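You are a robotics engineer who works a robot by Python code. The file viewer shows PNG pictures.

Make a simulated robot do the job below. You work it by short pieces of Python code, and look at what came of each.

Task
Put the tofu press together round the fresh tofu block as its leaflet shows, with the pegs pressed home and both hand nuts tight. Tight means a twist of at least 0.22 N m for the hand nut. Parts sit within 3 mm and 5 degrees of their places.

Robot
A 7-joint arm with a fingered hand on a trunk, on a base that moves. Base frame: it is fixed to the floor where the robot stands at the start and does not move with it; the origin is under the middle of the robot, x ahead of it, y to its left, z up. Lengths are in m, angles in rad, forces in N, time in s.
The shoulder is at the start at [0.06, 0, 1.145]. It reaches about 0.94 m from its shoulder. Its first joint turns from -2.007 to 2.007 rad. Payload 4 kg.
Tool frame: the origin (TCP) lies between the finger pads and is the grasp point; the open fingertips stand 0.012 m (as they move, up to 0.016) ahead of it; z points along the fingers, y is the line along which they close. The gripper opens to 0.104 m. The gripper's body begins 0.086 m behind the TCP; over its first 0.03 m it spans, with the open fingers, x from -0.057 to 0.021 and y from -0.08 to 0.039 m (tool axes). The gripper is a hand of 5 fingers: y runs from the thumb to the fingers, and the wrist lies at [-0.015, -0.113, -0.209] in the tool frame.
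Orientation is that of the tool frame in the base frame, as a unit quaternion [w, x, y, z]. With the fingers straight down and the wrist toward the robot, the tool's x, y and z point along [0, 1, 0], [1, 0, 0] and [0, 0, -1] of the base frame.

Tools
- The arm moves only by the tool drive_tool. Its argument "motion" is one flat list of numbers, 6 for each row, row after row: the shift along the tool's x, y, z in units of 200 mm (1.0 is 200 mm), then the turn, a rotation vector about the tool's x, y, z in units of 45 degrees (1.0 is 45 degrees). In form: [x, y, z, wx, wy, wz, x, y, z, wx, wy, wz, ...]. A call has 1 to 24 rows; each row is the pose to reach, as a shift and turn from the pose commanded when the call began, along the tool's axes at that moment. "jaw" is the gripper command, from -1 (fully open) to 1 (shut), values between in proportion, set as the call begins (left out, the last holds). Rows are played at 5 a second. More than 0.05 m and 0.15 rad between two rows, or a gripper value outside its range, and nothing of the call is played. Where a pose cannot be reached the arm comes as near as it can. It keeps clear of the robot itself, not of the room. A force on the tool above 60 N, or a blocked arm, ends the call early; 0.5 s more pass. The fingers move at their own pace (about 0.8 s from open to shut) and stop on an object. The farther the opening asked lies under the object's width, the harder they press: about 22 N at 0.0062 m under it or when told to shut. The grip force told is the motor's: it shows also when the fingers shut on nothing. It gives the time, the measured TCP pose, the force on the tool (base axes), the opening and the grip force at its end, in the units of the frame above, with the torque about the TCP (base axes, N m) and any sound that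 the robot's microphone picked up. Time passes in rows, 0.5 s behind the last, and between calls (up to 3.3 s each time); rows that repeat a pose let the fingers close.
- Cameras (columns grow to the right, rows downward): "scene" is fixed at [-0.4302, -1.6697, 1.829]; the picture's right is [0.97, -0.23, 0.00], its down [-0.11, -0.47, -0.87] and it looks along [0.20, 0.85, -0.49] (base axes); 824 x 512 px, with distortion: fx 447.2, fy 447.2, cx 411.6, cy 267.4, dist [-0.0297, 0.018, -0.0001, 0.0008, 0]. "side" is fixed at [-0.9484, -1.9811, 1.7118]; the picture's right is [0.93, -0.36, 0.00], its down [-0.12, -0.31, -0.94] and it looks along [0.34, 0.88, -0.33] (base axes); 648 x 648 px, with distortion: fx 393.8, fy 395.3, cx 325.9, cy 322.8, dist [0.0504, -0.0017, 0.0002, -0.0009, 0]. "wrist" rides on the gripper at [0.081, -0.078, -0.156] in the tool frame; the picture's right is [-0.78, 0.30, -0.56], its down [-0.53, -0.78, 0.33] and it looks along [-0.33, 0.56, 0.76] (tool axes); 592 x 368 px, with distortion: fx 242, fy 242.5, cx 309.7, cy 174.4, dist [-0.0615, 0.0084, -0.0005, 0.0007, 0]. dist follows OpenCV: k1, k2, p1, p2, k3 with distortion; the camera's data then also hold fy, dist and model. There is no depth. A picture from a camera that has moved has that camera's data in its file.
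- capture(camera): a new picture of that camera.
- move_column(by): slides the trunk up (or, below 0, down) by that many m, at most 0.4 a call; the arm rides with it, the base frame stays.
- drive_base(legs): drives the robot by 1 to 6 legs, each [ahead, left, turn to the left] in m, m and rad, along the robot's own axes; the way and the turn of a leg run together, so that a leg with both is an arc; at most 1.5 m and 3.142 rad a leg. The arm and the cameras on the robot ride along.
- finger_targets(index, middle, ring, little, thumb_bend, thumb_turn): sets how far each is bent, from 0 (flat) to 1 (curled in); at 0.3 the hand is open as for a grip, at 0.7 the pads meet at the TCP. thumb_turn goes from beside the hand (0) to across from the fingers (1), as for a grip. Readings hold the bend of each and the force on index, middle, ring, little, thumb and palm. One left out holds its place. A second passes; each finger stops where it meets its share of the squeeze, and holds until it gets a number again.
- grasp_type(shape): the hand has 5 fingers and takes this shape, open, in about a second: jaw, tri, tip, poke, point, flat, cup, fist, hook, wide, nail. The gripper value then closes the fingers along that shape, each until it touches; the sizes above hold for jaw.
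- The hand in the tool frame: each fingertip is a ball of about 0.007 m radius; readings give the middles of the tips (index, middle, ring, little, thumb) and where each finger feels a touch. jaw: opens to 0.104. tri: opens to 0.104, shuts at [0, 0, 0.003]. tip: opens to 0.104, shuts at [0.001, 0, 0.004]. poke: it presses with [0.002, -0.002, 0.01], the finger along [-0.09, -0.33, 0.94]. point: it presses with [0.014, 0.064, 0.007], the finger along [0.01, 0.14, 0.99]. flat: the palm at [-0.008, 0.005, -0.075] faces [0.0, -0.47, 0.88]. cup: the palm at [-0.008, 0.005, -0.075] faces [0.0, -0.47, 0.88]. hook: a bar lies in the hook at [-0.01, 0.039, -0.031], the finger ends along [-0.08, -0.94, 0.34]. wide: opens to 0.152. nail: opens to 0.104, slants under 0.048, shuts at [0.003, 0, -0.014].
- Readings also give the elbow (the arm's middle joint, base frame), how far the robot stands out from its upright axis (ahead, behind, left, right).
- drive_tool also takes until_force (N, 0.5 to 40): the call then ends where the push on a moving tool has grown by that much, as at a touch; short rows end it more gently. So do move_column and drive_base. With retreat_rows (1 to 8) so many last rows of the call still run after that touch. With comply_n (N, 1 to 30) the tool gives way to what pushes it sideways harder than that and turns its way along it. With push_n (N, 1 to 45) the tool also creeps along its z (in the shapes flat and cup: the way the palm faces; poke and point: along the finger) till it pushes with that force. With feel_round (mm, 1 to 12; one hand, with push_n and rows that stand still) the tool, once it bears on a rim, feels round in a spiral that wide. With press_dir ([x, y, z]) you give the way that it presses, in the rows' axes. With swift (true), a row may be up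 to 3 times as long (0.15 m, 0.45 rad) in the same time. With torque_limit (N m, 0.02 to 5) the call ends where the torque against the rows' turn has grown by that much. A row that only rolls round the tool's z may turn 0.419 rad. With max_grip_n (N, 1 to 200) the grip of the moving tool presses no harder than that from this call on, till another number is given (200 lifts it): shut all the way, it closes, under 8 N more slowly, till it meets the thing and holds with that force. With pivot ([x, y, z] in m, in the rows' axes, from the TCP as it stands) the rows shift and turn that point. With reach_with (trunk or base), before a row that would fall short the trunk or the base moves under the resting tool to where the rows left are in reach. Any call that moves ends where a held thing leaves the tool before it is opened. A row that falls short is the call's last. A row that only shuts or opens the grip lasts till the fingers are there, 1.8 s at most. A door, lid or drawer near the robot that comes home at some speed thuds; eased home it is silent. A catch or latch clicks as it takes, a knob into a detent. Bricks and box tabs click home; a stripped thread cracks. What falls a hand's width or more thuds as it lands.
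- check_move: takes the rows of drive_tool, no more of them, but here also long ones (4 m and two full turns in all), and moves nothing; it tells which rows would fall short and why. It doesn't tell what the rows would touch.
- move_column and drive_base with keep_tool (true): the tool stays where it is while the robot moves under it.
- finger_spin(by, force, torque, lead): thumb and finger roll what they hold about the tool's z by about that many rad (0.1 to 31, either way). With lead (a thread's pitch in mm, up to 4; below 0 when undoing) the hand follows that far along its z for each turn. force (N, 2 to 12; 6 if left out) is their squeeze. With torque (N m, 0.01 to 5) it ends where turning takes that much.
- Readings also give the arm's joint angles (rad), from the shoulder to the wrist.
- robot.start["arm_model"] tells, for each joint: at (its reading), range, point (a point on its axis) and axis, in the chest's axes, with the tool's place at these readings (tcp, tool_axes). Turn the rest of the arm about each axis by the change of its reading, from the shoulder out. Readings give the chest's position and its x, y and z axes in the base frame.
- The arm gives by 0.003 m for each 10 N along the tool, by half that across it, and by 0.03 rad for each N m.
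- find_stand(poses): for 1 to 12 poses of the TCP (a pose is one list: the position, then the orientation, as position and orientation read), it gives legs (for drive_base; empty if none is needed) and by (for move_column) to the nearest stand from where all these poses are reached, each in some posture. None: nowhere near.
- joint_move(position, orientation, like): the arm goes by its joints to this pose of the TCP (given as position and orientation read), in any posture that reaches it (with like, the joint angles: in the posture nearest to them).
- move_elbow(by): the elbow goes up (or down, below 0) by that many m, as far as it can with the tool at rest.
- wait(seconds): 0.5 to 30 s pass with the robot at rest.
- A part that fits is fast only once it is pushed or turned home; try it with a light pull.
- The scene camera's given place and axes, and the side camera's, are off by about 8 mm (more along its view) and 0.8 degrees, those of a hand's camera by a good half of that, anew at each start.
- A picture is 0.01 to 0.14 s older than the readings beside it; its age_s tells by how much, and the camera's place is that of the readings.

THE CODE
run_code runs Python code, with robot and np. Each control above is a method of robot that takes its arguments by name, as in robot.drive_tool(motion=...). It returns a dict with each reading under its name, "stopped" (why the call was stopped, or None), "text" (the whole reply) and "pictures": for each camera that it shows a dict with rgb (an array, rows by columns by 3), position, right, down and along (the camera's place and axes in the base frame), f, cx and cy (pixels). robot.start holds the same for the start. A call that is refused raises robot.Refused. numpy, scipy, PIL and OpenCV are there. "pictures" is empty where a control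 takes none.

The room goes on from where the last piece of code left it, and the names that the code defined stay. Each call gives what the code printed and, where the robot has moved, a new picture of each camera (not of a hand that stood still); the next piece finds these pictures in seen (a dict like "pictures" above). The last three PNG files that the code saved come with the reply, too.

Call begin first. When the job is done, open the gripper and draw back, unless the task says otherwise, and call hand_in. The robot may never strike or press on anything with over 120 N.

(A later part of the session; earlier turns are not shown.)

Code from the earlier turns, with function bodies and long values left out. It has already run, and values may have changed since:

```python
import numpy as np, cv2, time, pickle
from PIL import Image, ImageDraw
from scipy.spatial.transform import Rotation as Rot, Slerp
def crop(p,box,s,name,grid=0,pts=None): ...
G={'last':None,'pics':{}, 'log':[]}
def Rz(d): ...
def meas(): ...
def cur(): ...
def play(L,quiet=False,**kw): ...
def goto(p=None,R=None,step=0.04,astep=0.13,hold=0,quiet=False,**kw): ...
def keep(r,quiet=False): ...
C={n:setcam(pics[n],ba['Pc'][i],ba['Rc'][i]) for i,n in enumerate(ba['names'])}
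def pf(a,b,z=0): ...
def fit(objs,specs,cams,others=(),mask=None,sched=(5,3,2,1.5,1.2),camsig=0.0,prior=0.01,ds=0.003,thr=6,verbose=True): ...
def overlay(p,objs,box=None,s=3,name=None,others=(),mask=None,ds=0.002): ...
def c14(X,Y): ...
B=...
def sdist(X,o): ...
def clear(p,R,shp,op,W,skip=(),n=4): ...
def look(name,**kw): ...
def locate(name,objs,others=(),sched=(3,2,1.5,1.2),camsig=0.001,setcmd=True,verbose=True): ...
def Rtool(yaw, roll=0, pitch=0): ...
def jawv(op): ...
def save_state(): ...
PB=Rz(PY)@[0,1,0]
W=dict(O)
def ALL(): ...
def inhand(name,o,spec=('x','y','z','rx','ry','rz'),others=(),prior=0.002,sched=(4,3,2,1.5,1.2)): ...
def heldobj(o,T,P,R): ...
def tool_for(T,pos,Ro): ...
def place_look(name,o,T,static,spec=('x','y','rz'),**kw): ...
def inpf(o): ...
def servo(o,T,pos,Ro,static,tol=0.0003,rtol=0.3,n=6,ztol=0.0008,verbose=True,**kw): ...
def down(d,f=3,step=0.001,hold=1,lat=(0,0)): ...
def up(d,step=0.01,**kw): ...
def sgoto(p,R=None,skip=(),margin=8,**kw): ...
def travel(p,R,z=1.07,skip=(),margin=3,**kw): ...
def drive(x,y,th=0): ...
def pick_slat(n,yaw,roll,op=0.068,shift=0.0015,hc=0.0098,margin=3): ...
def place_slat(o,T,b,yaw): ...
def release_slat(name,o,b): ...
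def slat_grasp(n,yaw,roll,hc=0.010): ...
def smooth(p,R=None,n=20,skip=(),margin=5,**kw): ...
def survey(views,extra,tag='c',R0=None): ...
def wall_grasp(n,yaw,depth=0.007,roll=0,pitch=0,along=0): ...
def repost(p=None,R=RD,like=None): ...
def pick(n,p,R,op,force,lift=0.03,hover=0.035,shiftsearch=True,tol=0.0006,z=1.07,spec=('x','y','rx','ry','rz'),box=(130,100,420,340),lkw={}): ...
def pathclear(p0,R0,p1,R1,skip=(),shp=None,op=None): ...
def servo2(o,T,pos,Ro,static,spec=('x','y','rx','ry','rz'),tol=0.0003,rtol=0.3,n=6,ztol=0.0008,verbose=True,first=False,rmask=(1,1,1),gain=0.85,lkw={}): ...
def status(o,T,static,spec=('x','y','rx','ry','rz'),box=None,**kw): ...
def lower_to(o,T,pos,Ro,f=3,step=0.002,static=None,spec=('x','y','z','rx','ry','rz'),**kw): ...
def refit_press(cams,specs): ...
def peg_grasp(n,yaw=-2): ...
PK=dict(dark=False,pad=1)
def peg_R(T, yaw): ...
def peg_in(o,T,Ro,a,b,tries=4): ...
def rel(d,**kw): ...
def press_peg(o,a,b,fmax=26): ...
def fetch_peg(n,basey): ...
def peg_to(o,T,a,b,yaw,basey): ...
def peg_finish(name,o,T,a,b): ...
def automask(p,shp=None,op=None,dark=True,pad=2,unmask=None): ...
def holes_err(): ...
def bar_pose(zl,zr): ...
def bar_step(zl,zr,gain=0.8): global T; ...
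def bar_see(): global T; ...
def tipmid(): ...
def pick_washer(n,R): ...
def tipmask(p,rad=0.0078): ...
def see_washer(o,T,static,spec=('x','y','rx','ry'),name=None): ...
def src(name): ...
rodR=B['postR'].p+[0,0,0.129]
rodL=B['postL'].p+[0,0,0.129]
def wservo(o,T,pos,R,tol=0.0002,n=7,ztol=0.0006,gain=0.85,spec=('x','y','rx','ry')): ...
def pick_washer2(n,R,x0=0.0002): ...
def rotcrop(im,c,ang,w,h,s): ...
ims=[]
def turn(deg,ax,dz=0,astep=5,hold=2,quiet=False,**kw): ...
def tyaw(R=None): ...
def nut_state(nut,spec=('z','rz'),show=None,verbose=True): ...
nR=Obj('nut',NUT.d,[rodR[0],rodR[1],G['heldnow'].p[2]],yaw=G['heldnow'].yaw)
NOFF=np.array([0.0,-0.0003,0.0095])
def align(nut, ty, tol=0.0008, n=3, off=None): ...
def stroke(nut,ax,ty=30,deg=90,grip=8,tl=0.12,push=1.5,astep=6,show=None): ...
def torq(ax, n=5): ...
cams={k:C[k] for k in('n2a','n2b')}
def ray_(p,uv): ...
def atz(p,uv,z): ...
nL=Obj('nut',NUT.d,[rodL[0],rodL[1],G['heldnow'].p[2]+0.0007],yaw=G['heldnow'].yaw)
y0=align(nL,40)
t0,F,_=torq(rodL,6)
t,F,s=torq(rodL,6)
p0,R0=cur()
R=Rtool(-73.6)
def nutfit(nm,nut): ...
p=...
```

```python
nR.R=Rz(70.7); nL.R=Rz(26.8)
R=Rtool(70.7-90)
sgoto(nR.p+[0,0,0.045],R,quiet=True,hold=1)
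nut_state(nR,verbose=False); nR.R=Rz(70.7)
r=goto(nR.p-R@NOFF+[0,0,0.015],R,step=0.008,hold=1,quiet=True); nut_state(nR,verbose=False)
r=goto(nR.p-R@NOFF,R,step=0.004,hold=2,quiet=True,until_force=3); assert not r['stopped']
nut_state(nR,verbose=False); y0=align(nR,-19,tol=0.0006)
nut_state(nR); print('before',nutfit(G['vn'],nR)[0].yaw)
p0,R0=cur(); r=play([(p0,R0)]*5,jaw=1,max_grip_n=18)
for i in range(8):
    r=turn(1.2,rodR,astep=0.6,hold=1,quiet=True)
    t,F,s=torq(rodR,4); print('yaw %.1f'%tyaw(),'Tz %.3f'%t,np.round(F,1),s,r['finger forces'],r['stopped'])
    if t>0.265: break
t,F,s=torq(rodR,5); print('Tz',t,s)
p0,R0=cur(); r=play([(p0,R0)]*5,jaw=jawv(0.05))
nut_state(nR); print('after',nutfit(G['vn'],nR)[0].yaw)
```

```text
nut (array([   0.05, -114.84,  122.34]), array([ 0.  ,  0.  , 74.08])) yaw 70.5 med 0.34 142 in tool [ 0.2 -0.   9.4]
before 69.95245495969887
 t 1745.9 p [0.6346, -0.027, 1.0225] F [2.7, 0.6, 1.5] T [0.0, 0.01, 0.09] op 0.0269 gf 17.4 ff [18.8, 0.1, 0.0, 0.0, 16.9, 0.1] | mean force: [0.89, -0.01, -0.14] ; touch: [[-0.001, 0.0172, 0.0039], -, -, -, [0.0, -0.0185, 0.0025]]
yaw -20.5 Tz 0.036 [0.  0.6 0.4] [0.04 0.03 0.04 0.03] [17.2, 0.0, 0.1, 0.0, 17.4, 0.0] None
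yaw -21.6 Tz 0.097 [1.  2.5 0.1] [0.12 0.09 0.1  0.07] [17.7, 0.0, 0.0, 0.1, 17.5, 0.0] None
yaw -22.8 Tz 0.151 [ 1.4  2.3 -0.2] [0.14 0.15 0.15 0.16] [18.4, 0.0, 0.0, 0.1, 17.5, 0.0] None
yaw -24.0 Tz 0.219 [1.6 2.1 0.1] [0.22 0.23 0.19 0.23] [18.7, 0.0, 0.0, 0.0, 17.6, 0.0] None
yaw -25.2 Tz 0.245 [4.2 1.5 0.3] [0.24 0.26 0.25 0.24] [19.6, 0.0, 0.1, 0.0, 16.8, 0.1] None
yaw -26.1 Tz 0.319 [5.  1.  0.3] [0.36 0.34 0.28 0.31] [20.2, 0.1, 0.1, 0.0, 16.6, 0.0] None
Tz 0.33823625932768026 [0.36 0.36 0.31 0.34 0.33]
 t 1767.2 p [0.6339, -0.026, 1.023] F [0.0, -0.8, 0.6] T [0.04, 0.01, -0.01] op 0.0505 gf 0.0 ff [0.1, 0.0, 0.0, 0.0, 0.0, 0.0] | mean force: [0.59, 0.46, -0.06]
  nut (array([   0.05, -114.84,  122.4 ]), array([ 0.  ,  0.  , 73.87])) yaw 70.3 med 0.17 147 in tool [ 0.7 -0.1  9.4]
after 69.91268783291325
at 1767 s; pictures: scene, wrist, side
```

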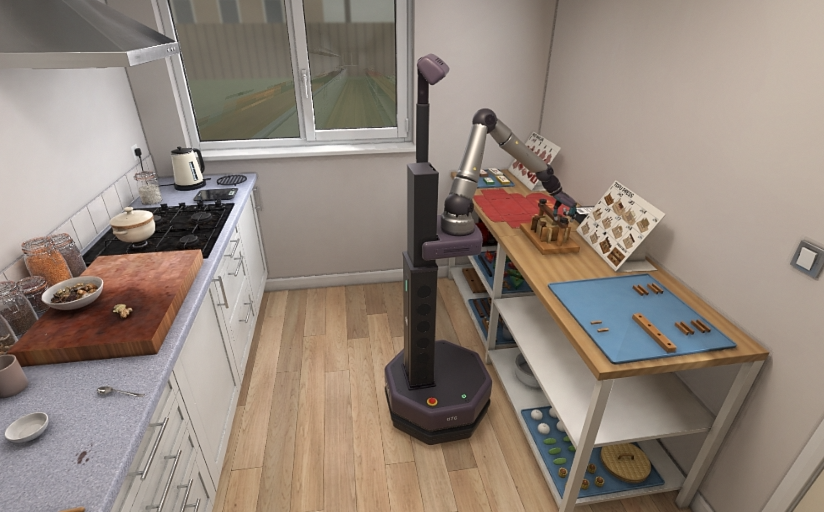

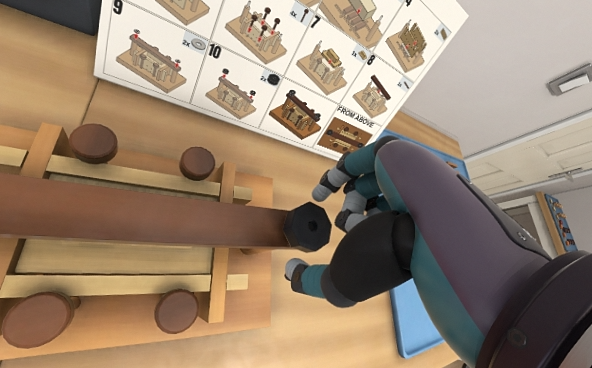

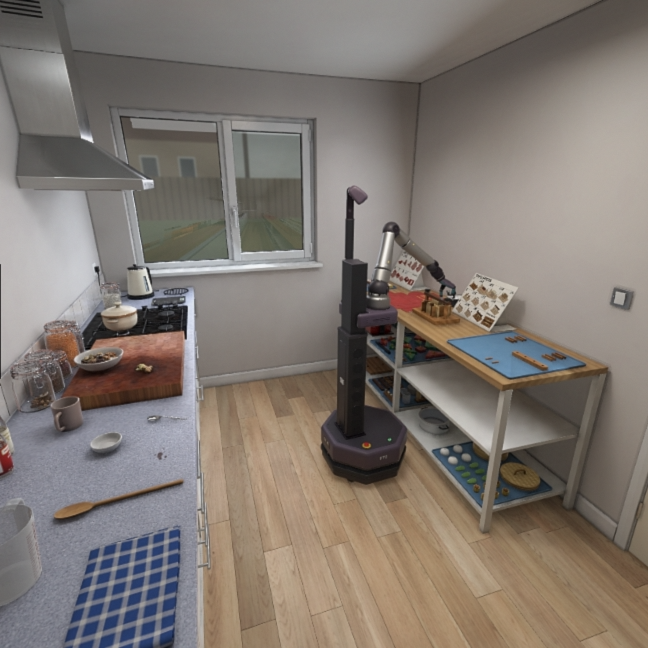

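```python
p0,R0=cur(); r=goto(p0+[0,0,0.08],R0,step=0.008,hold=1,until_force=4,quiet=True)
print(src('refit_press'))
views=[(pf(-0.10,-0.14,0.21),Rtool(0)),(pf(-0.16,-0.12,0.17),Rtool(20,0,-20)),(pf(-0.05,-0.02,0.21),Rtool(-60)),(pf(-0.02,-0.16,0.21),Rtool(45))]
names=[]
for i,(pos,R) in enumerate(views):
    sgoto(pos,R,hold=2,quiet=True); n='f%d'%i; look(n,**PK); locate(n,B); names.append(n)
ims=[np.array(crop(C[n],(0,0,400,368),2,None)) for n in names]
Image.fromarray(np.vstack([np.hstack(ims[:2]),np.hstack(ims[2:])])).save('a.png')
```

```text
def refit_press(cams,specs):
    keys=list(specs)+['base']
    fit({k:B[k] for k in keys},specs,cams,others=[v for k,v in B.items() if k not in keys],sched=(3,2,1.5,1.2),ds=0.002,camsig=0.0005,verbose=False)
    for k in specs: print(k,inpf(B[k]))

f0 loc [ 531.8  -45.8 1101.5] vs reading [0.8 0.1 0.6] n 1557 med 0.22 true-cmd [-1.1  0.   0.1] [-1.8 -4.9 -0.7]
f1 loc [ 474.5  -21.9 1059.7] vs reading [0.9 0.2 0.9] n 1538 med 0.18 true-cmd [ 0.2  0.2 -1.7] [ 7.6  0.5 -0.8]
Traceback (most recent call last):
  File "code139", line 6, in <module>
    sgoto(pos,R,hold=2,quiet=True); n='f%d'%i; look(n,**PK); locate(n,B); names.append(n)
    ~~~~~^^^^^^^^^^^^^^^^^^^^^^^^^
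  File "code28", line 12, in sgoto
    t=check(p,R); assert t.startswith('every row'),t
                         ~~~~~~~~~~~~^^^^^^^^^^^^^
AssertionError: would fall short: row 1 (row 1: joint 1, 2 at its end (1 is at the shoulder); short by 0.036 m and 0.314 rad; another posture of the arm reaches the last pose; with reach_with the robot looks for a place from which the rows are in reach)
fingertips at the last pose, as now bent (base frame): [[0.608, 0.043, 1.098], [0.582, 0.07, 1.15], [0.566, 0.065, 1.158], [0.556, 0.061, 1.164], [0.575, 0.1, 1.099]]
at 1777 s; pictures: scene, wrist, side
```

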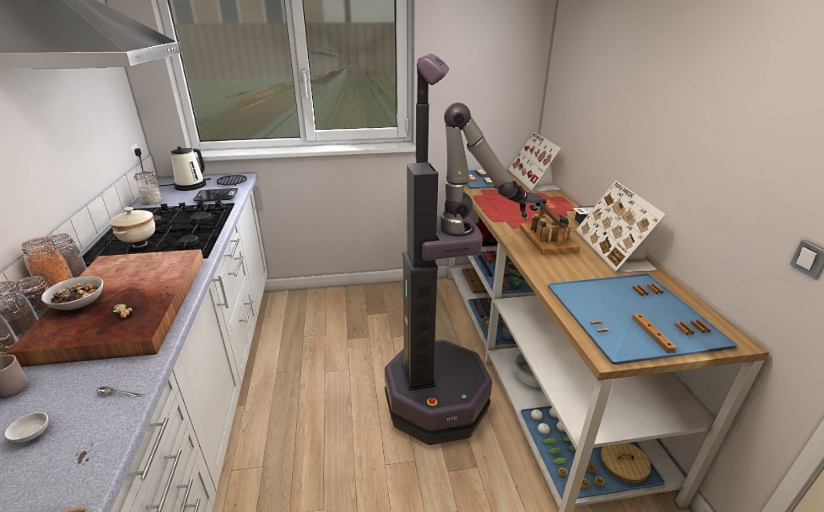

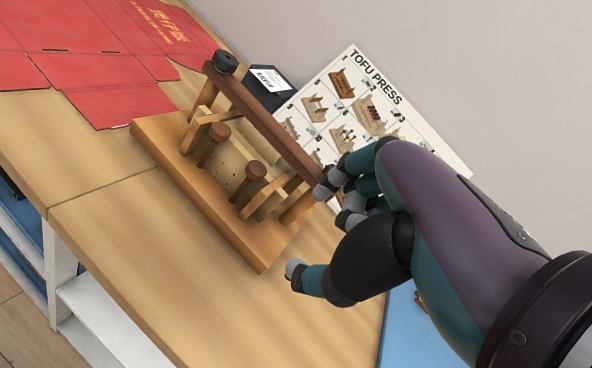

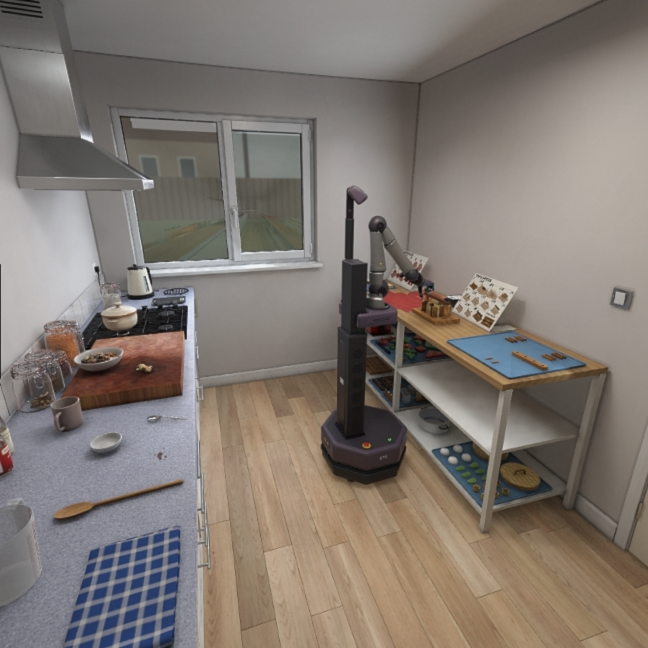

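```python
for i,(pos,R) in [(2,(pf(-0.03,-0.14,0.21),Rtool(-25))),(3,(pf(-0.02,-0.16,0.21),Rtool(45)))]:
    sgoto(pos,R,hold=2,quiet=True); n='f%d'%i; look(n,**PK); locate(n,B); names.append(n)
ims=[np.array(crop(C[n],(0,0,400,368),2,None)) for n in names]
Image.fromarray(np.vstack([np.hstack(ims[:2]),np.hstack(ims[2:])])).save('a.png')
Bc={k:v.copy() for k,v in B.items()}
specs={k:['x','y','z','rx','ry','rz'] for k in('wl1','wl2','we1','we2','lid','bar')}
specs.update({k:['x','y','z'] for k in('pRL','pRR','pFL','pFR','nR','nL')})
cams={n:C[n] for n in names}
fit(Bc,specs,cams,sched=(3,2,1.5,1.2),ds=0.002,camsig=0.0005,verbose=False,thr=4)
for k in specs: print(k,inpf(Bc[k]),'moved',np.round((Bc[k].p-B[k].p)*1000,1))
for k in('tofu','s1','s2','s3','s4'): print(k,inpf(B[k]),B[k].d)
overlay(cams['f1'],list(Bc.values()),(110,30,350,290),4,'b.png',mask=cams['f1']['mask'],ds=0.003)
```

```text
f2 loc [ 604.   -50.1 1102.4] vs reading [ 0.2 -0.1  0.5] n 1175 med 0.26 true-cmd [1.2 0.2 1. ] [-0.5  2.   1.7]
Traceback (most recent call last):
  File "code140", line 2, in <module>
    sgoto(pos,R,hold=2,quiet=True); n='f%d'%i; look(n,**PK); locate(n,B); names.append(n)
    ~~~~~^^^^^^^^^^^^^^^^^^^^^^^^^
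  File "code28", line 12, in sgoto
    t=check(p,R); assert t.startswith('every row'),t
                         ~~~~~~~~~~~~^^^^^^^^^^^^^
AssertionError: would fall short: row 1 (row 1: joint 7 at its end (1 is at the shoulder); short by 0.004 m and 0.157 rad; another posture of the arm reaches the last pose; with reach_with the robot looks for a place from which the rows are in reach)
fingertips at the last pose, as now bent (base frame): [[0.634, -0.048, 1.097], [0.615, -0.08, 1.149], [0.624, -0.093, 1.157], [0.631, -0.102, 1.163], [0.588, -0.094, 1.098]]
at 1780 s; pictures: scene, wrist, side
```

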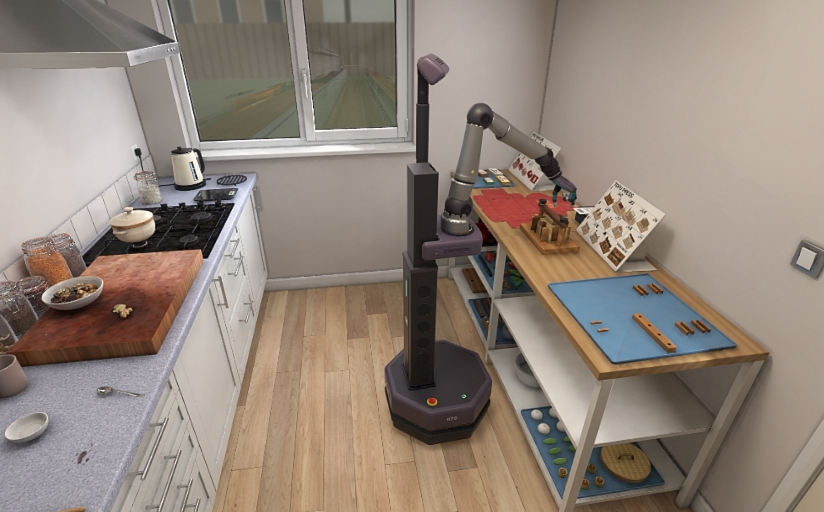

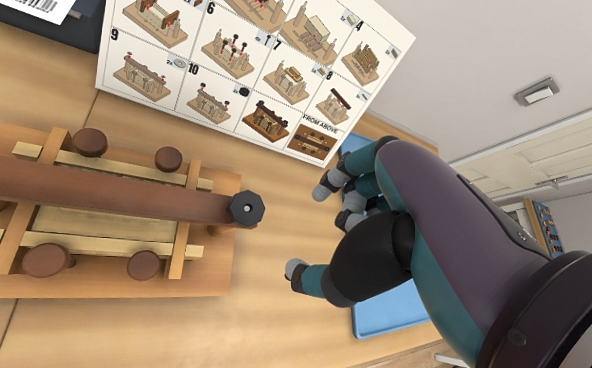

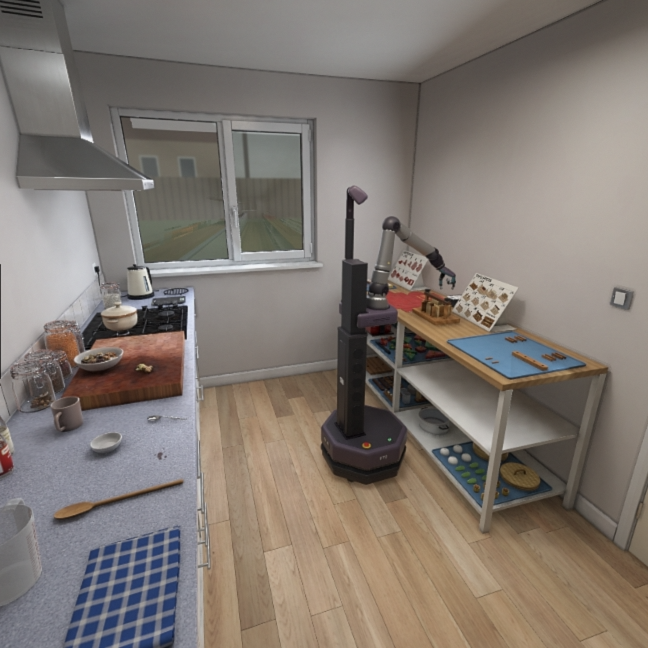

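```python
print(names)
names2=names+['v363','v361']
ims=[np.array(crop(C[n],(0,0,400,368),2,None)) for n in names2[:4]]
Image.fromarray(np.vstack([np.hstack(ims[:2]),np.hstack(ims[2:])])).save('a.png')
Bc={k:v.copy() for k,v in B.items()}
specs={k:['x','y','z','rx','ry','rz'] for k in('wl1','wl2','we1','we2','lid','bar')}
specs.update({k:['x','y','z'] for k in('pRL','pRR','pFL','pFR','nR','nL')})
cams={n:C[n] for n in names2}
fit(Bc,specs,cams,sched=(3,2,1.5,1.2),ds=0.002,camsig=0.0005,verbose=False,thr=4)
for k in specs: print(k,inpf(Bc[k]),'moved',np.round((Bc[k].p-B[k].p)*1000,1))
for k in('tofu','s1','s2','s3','s4','lid'): print(k,inpf(B[k]),B[k].d)
overlay(cams['f1'],list(Bc.values()),(110,30,350,290),4,'b.png',mask=cams['f1']['mask'],ds=0.003)
crop(cams['f1'],(110,30,350,290),4,'c.png')
```

```text
['f0', 'f1', 'f2']
wl1 (array([39.16,  0.26, -4.93]), array([ -0.08,  -0.12, -90.02])) moved [-0.3 -0.2  0.2]
wl2 (array([-38.72,   0.57,  -4.97]), array([  0.19,   0.16, -89.9 ])) moved [0.6 0.1 0. ]
we1 (array([-0.25, 65.18,  0.92]), array([-0.19,  0.09,  0.04])) moved [ 0.1 -0.1 -0.1]
we2 (array([ -0.58, -65.58,   0.33]), array([ 0.15,  0.24, -0.29])) moved [-0.3  0.1 -0.8]
lid (array([ 0.19, -0.23, 54.63]), array([ -3.07,  -0.02, -90.29])) moved [-0.2  0.5 -0. ]
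bar (array([ 0.99,  0.26, 94.82]), array([  0.61,  -0.02, -89.85])) moved [0.4 0.2 0.1]
pRL (array([ 56.34,  36.25, -14.91]), array([0.  , 0.  , 3.62])) moved [-0.2 -0.   0.5]
pRR (array([ 56.91, -35.91, -15.4 ]), array([0.  , 0.  , 3.62])) moved [-0.1  0.2  0.3]
pFL (array([-55.45,  36.37, -15.52]), array([0.  , 0.  , 3.62])) moved [ 0.2  0.2 -0.7]
pFR (array([-55.95, -35.61, -15.38]), array([0.  , 0.  , 3.62])) moved [ 0.3 -0.3 -0.6]
nR (array([   0.17, -114.95,  121.91]), array([ 0.  ,  0.  , 73.87])) moved [ 0.1 -0.1 -0.5]
nL (array([ -0.26, 114.96, 122.22]), array([ 0.  ,  0.  , 30.42])) moved [-0.2  0.1  0.1]
tofu (array([ 0.09, -0.39, 10.73]), array([  0.  ,   0.  , -90.07])) [0.1112 0.0574 0.0419]
s1 (array([-0. , 43.5, -5.3]), array([0., 0., 0.])) [0.0556 0.0177 0.0152]
s2 (array([-0. , 14.5, -5.3]), array([0., 0., 0.])) [0.0556 0.0177 0.0152]
s3 (array([  0. , -14.5,  -5.3]), array([0., 0., 0.])) [0.0556 0.0177 0.0152]
s4 (array([  0. , -43.5,  -5.3]), array([0., 0., 0.])) [0.0556 0.0177 0.0152]
lid (array([ 0.38, -0.69, 54.64]), array([  0.08,   0.18, -90.56])) [0.1163 0.0643 0.0108 0.0794 0.0255 0.0388]
at 1780 s; pictures: a.png, b.png, c.png
```

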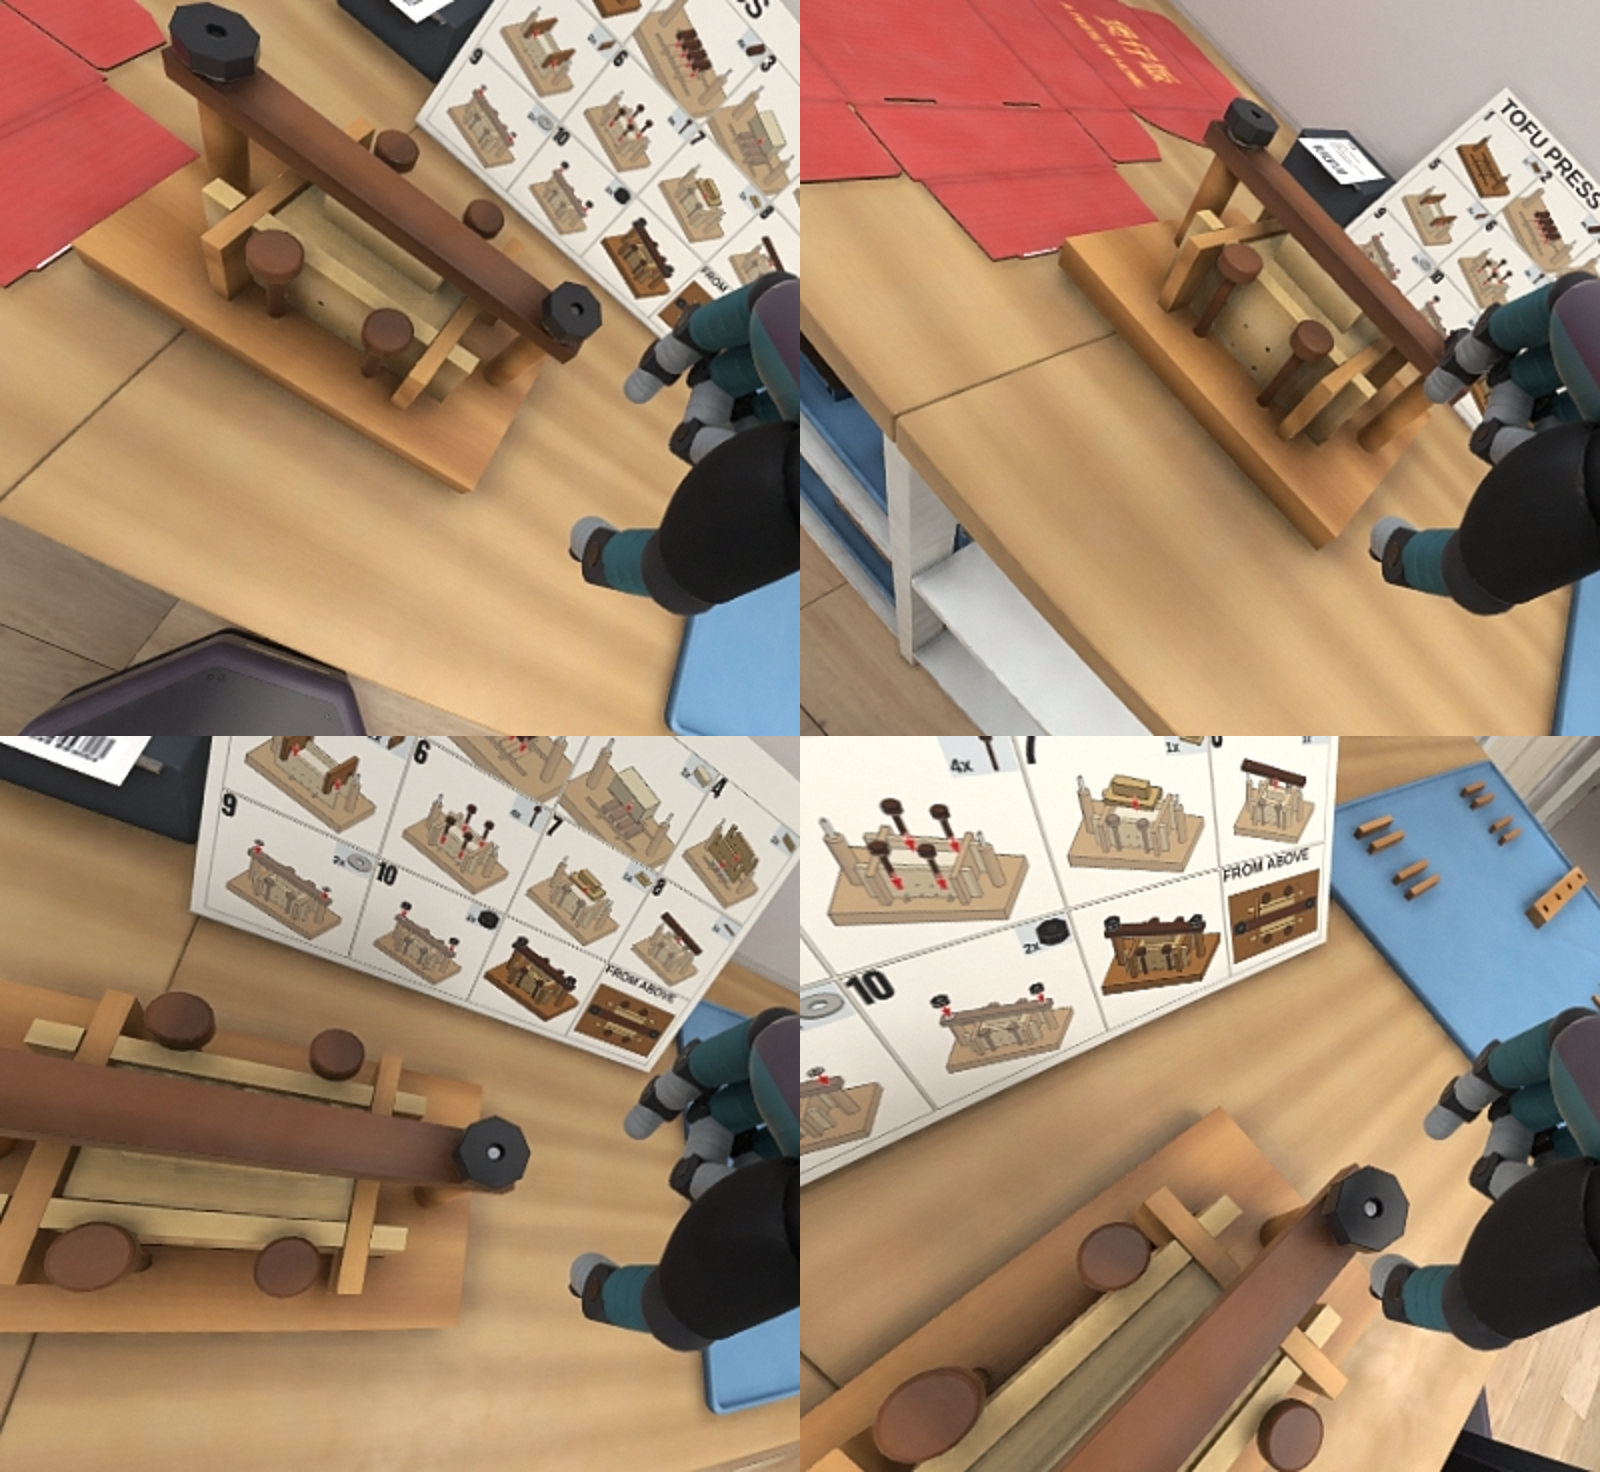

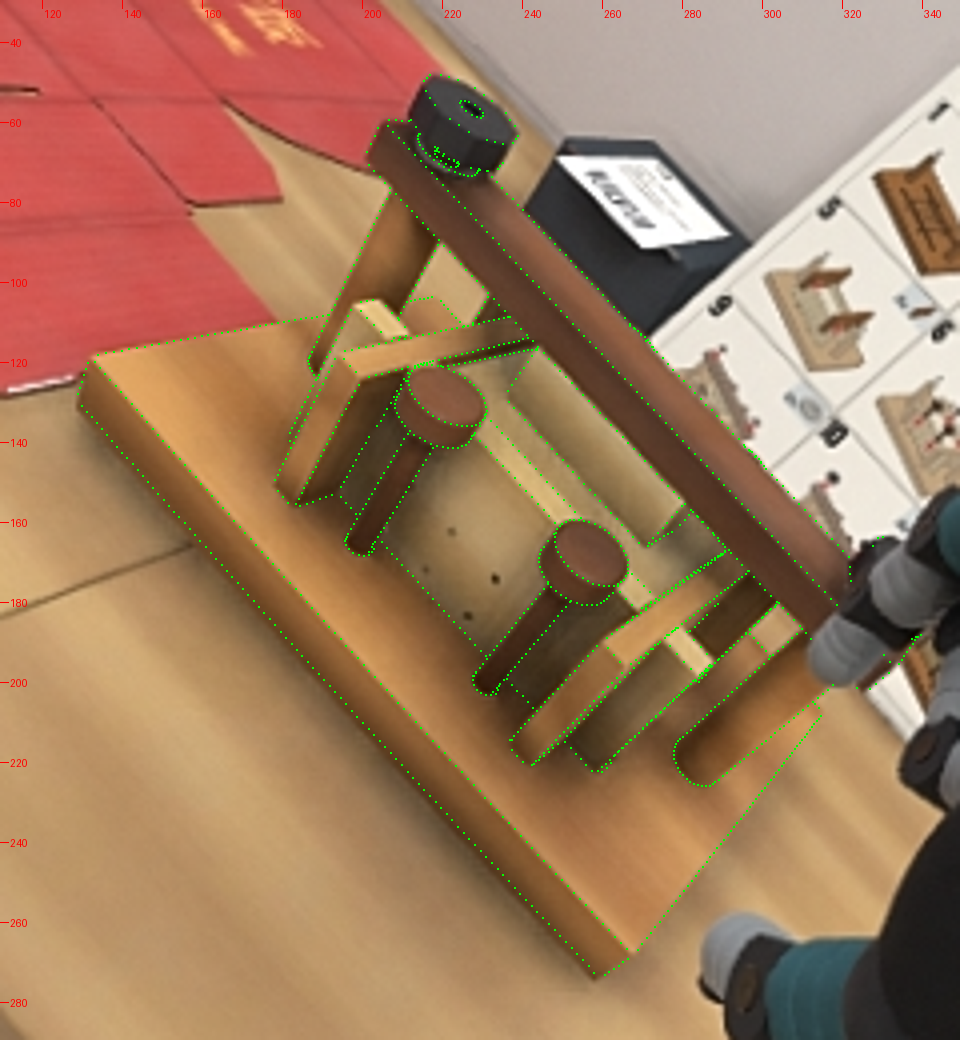

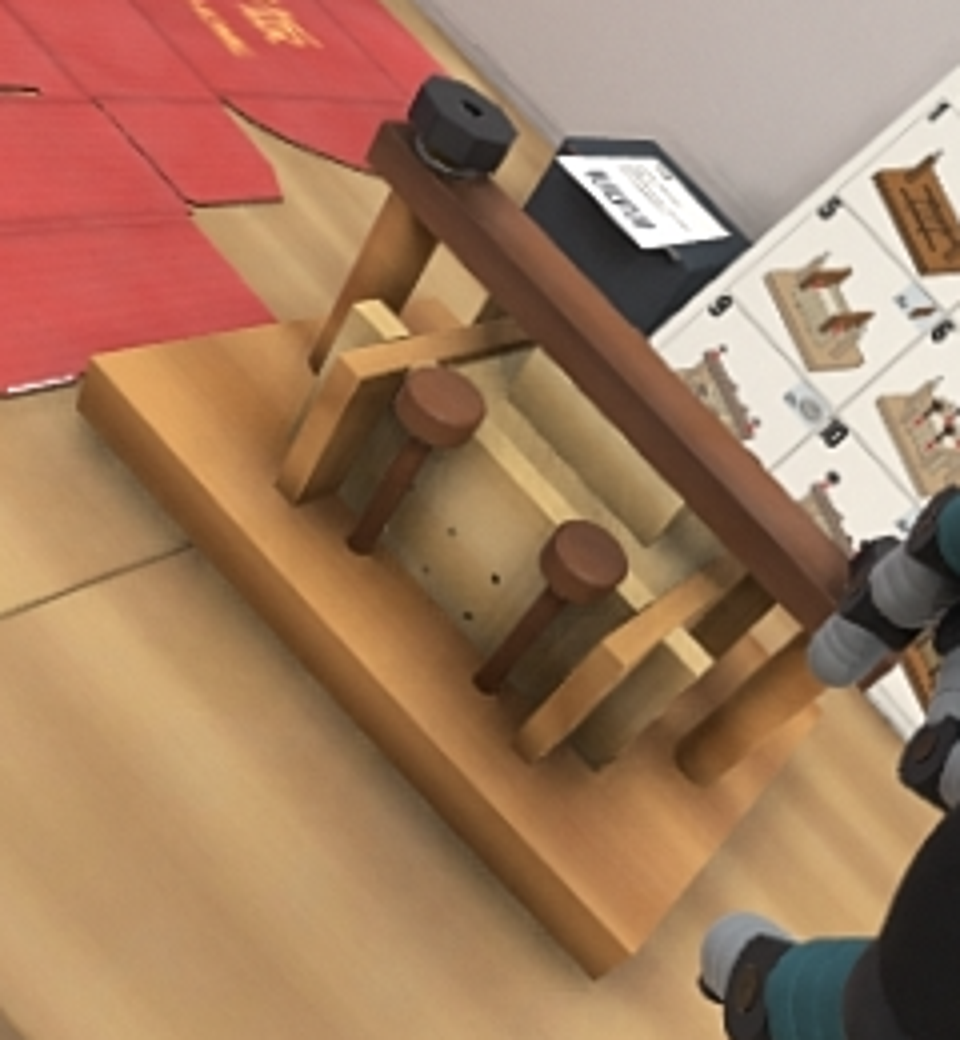

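```python
for roll in(-3,0,3):
    L=B['lid'].copy(); L.R=Rot.from_rotvec(np.radians(roll)*np.array(PB)).as_matrix()@L.R
    f=fit({'l':L},{'l':['x','y','z']},{n:cams[n] for n in names2},others=[v for k,v in Bc.items() if k!='lid'],sched=(2,1.5,1.2),ds=0.002,verbose=False,thr=4)
    print(roll,len(f['e']),'med %.3f'%np.median(np.abs(f['e'])),inpf(L))
L=B['lid']
Image.fromarray(np.hstack([np.array(overlay(cams[n],[L],b,5,others=[v for k,v in Bc.items() if k!='lid'])) for n,b in(('f0',(115,70,255,190)),('f2',(20,165,200,285)))])).save('a.png')
r=goto(jaw=-1,hold=4,max_grip_n=200)
sgoto([0.56,-0.10,1.18],Rtool(-5),quiet=True)
r=sgoto([0.47,-0.12,1.22],Rtool(0),hold=2)
r=keep(robot.wait(seconds=3))
```

```text
-3 814 med 0.388 (array([ 0.45, -1.59, 57.22]), array([  3.08,   0.2 , -90.55]))
0 731 med 0.339 (array([ 0.45, -0.78, 55.1 ]), array([  0.08,   0.18, -90.56]))
3 733 med 0.303 (array([ 0.24, -0.24, 54.46]), array([ -2.92,   0.15, -90.56]))
 t 1786.1 p [0.6043, -0.0488, 1.1021] F [-0.2, 0.4, -0.6] T [-0.01, 0.01, -0.01] op 0.0922 gf 0.1 ff [0.0, 0.1, 0.0, 0.0, 0.0, 0.0] | mean force: [-0.07, -0.03, -0.06]
 t 1793.1 p [0.4687, -0.1198, 1.2193] F [0.0, 0.0, 0.1] T [0.0, 0.0, 0.02] op 0.0922 gf 0.0 ff [0.0, 0.1, 0.0, 0.0, 0.0, 0.1] | mean force: [-1.06, -0.45, -0.14]
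 t 1796.5 p [0.4686, -0.1197, 1.2194] F [-0.1, -0.3, 0.0] T [-0.02, 0.05, -0.02] op 0.0922 gf 0.0 ff [0.0, 0.0, 0.1, 0.1, 0.1, 0.0] | mean force: [-0.02, 0.0, 0.06]
at 1797 s; pictures: scene, wrist, side, a.png
```

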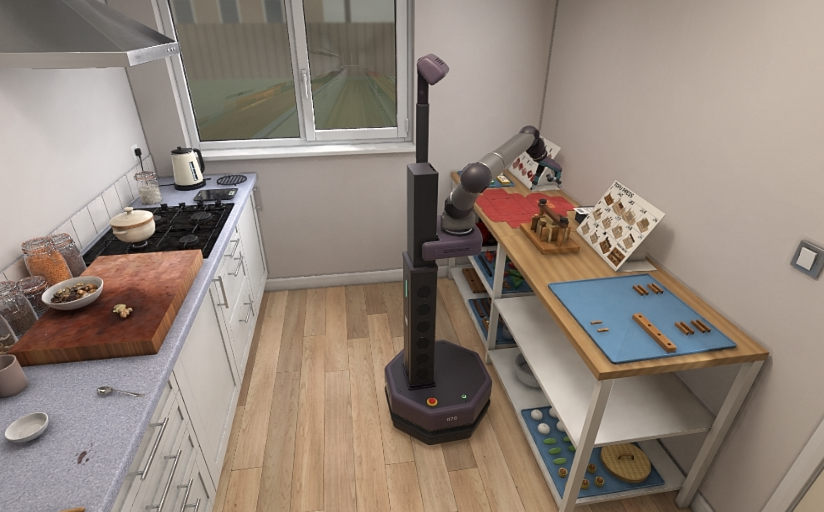

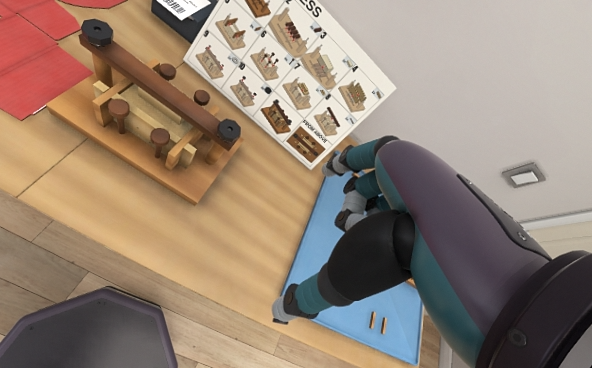

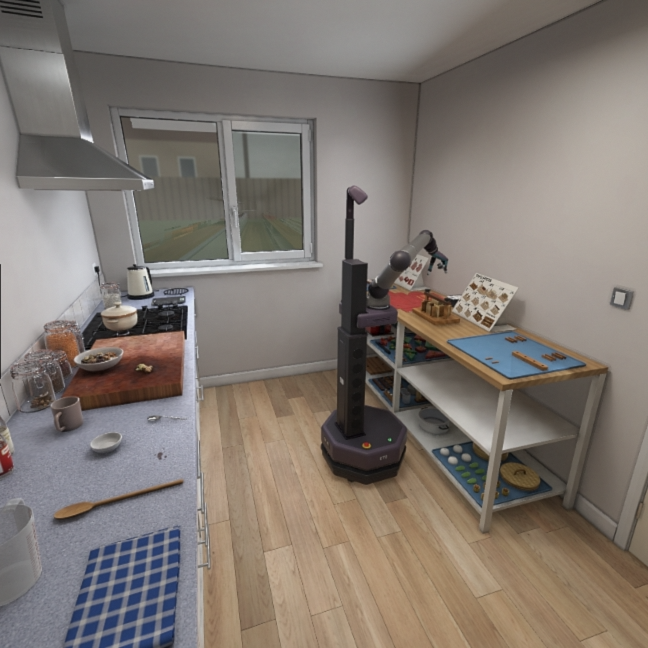

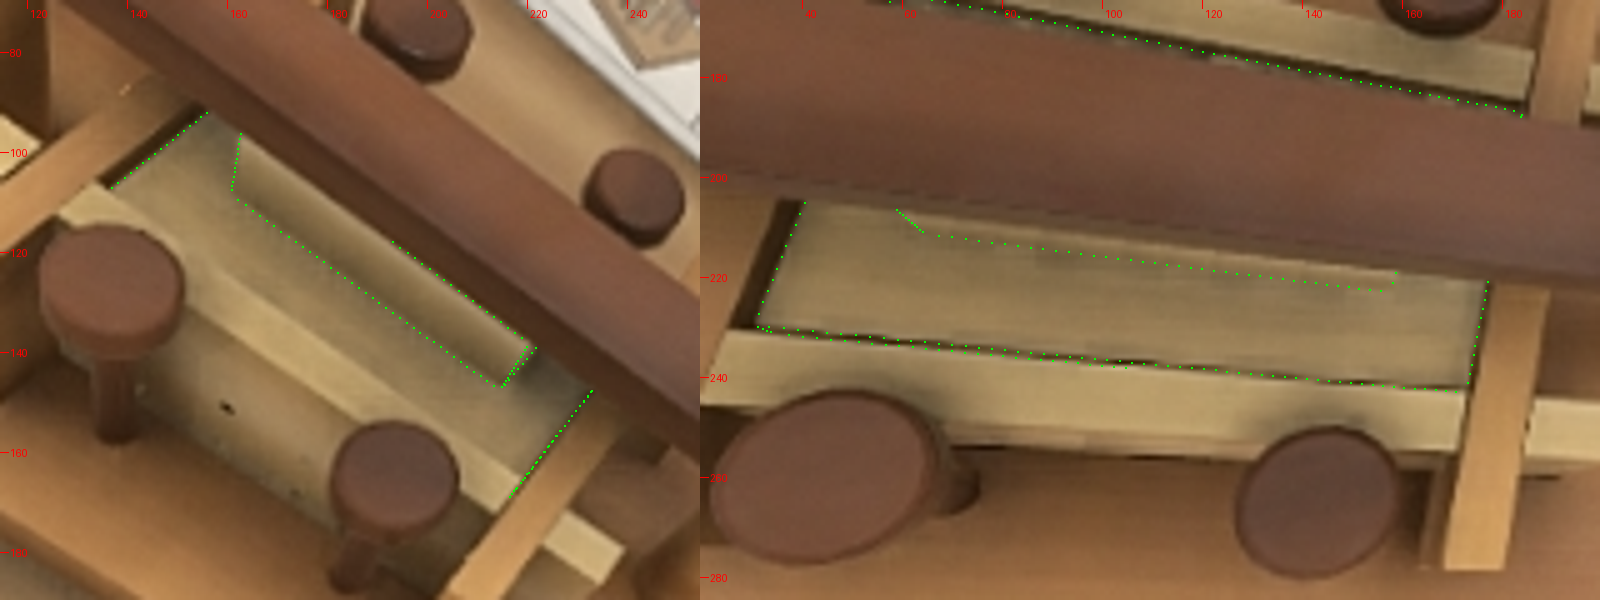

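Request:
hand_in()

```text
Handed in.
```

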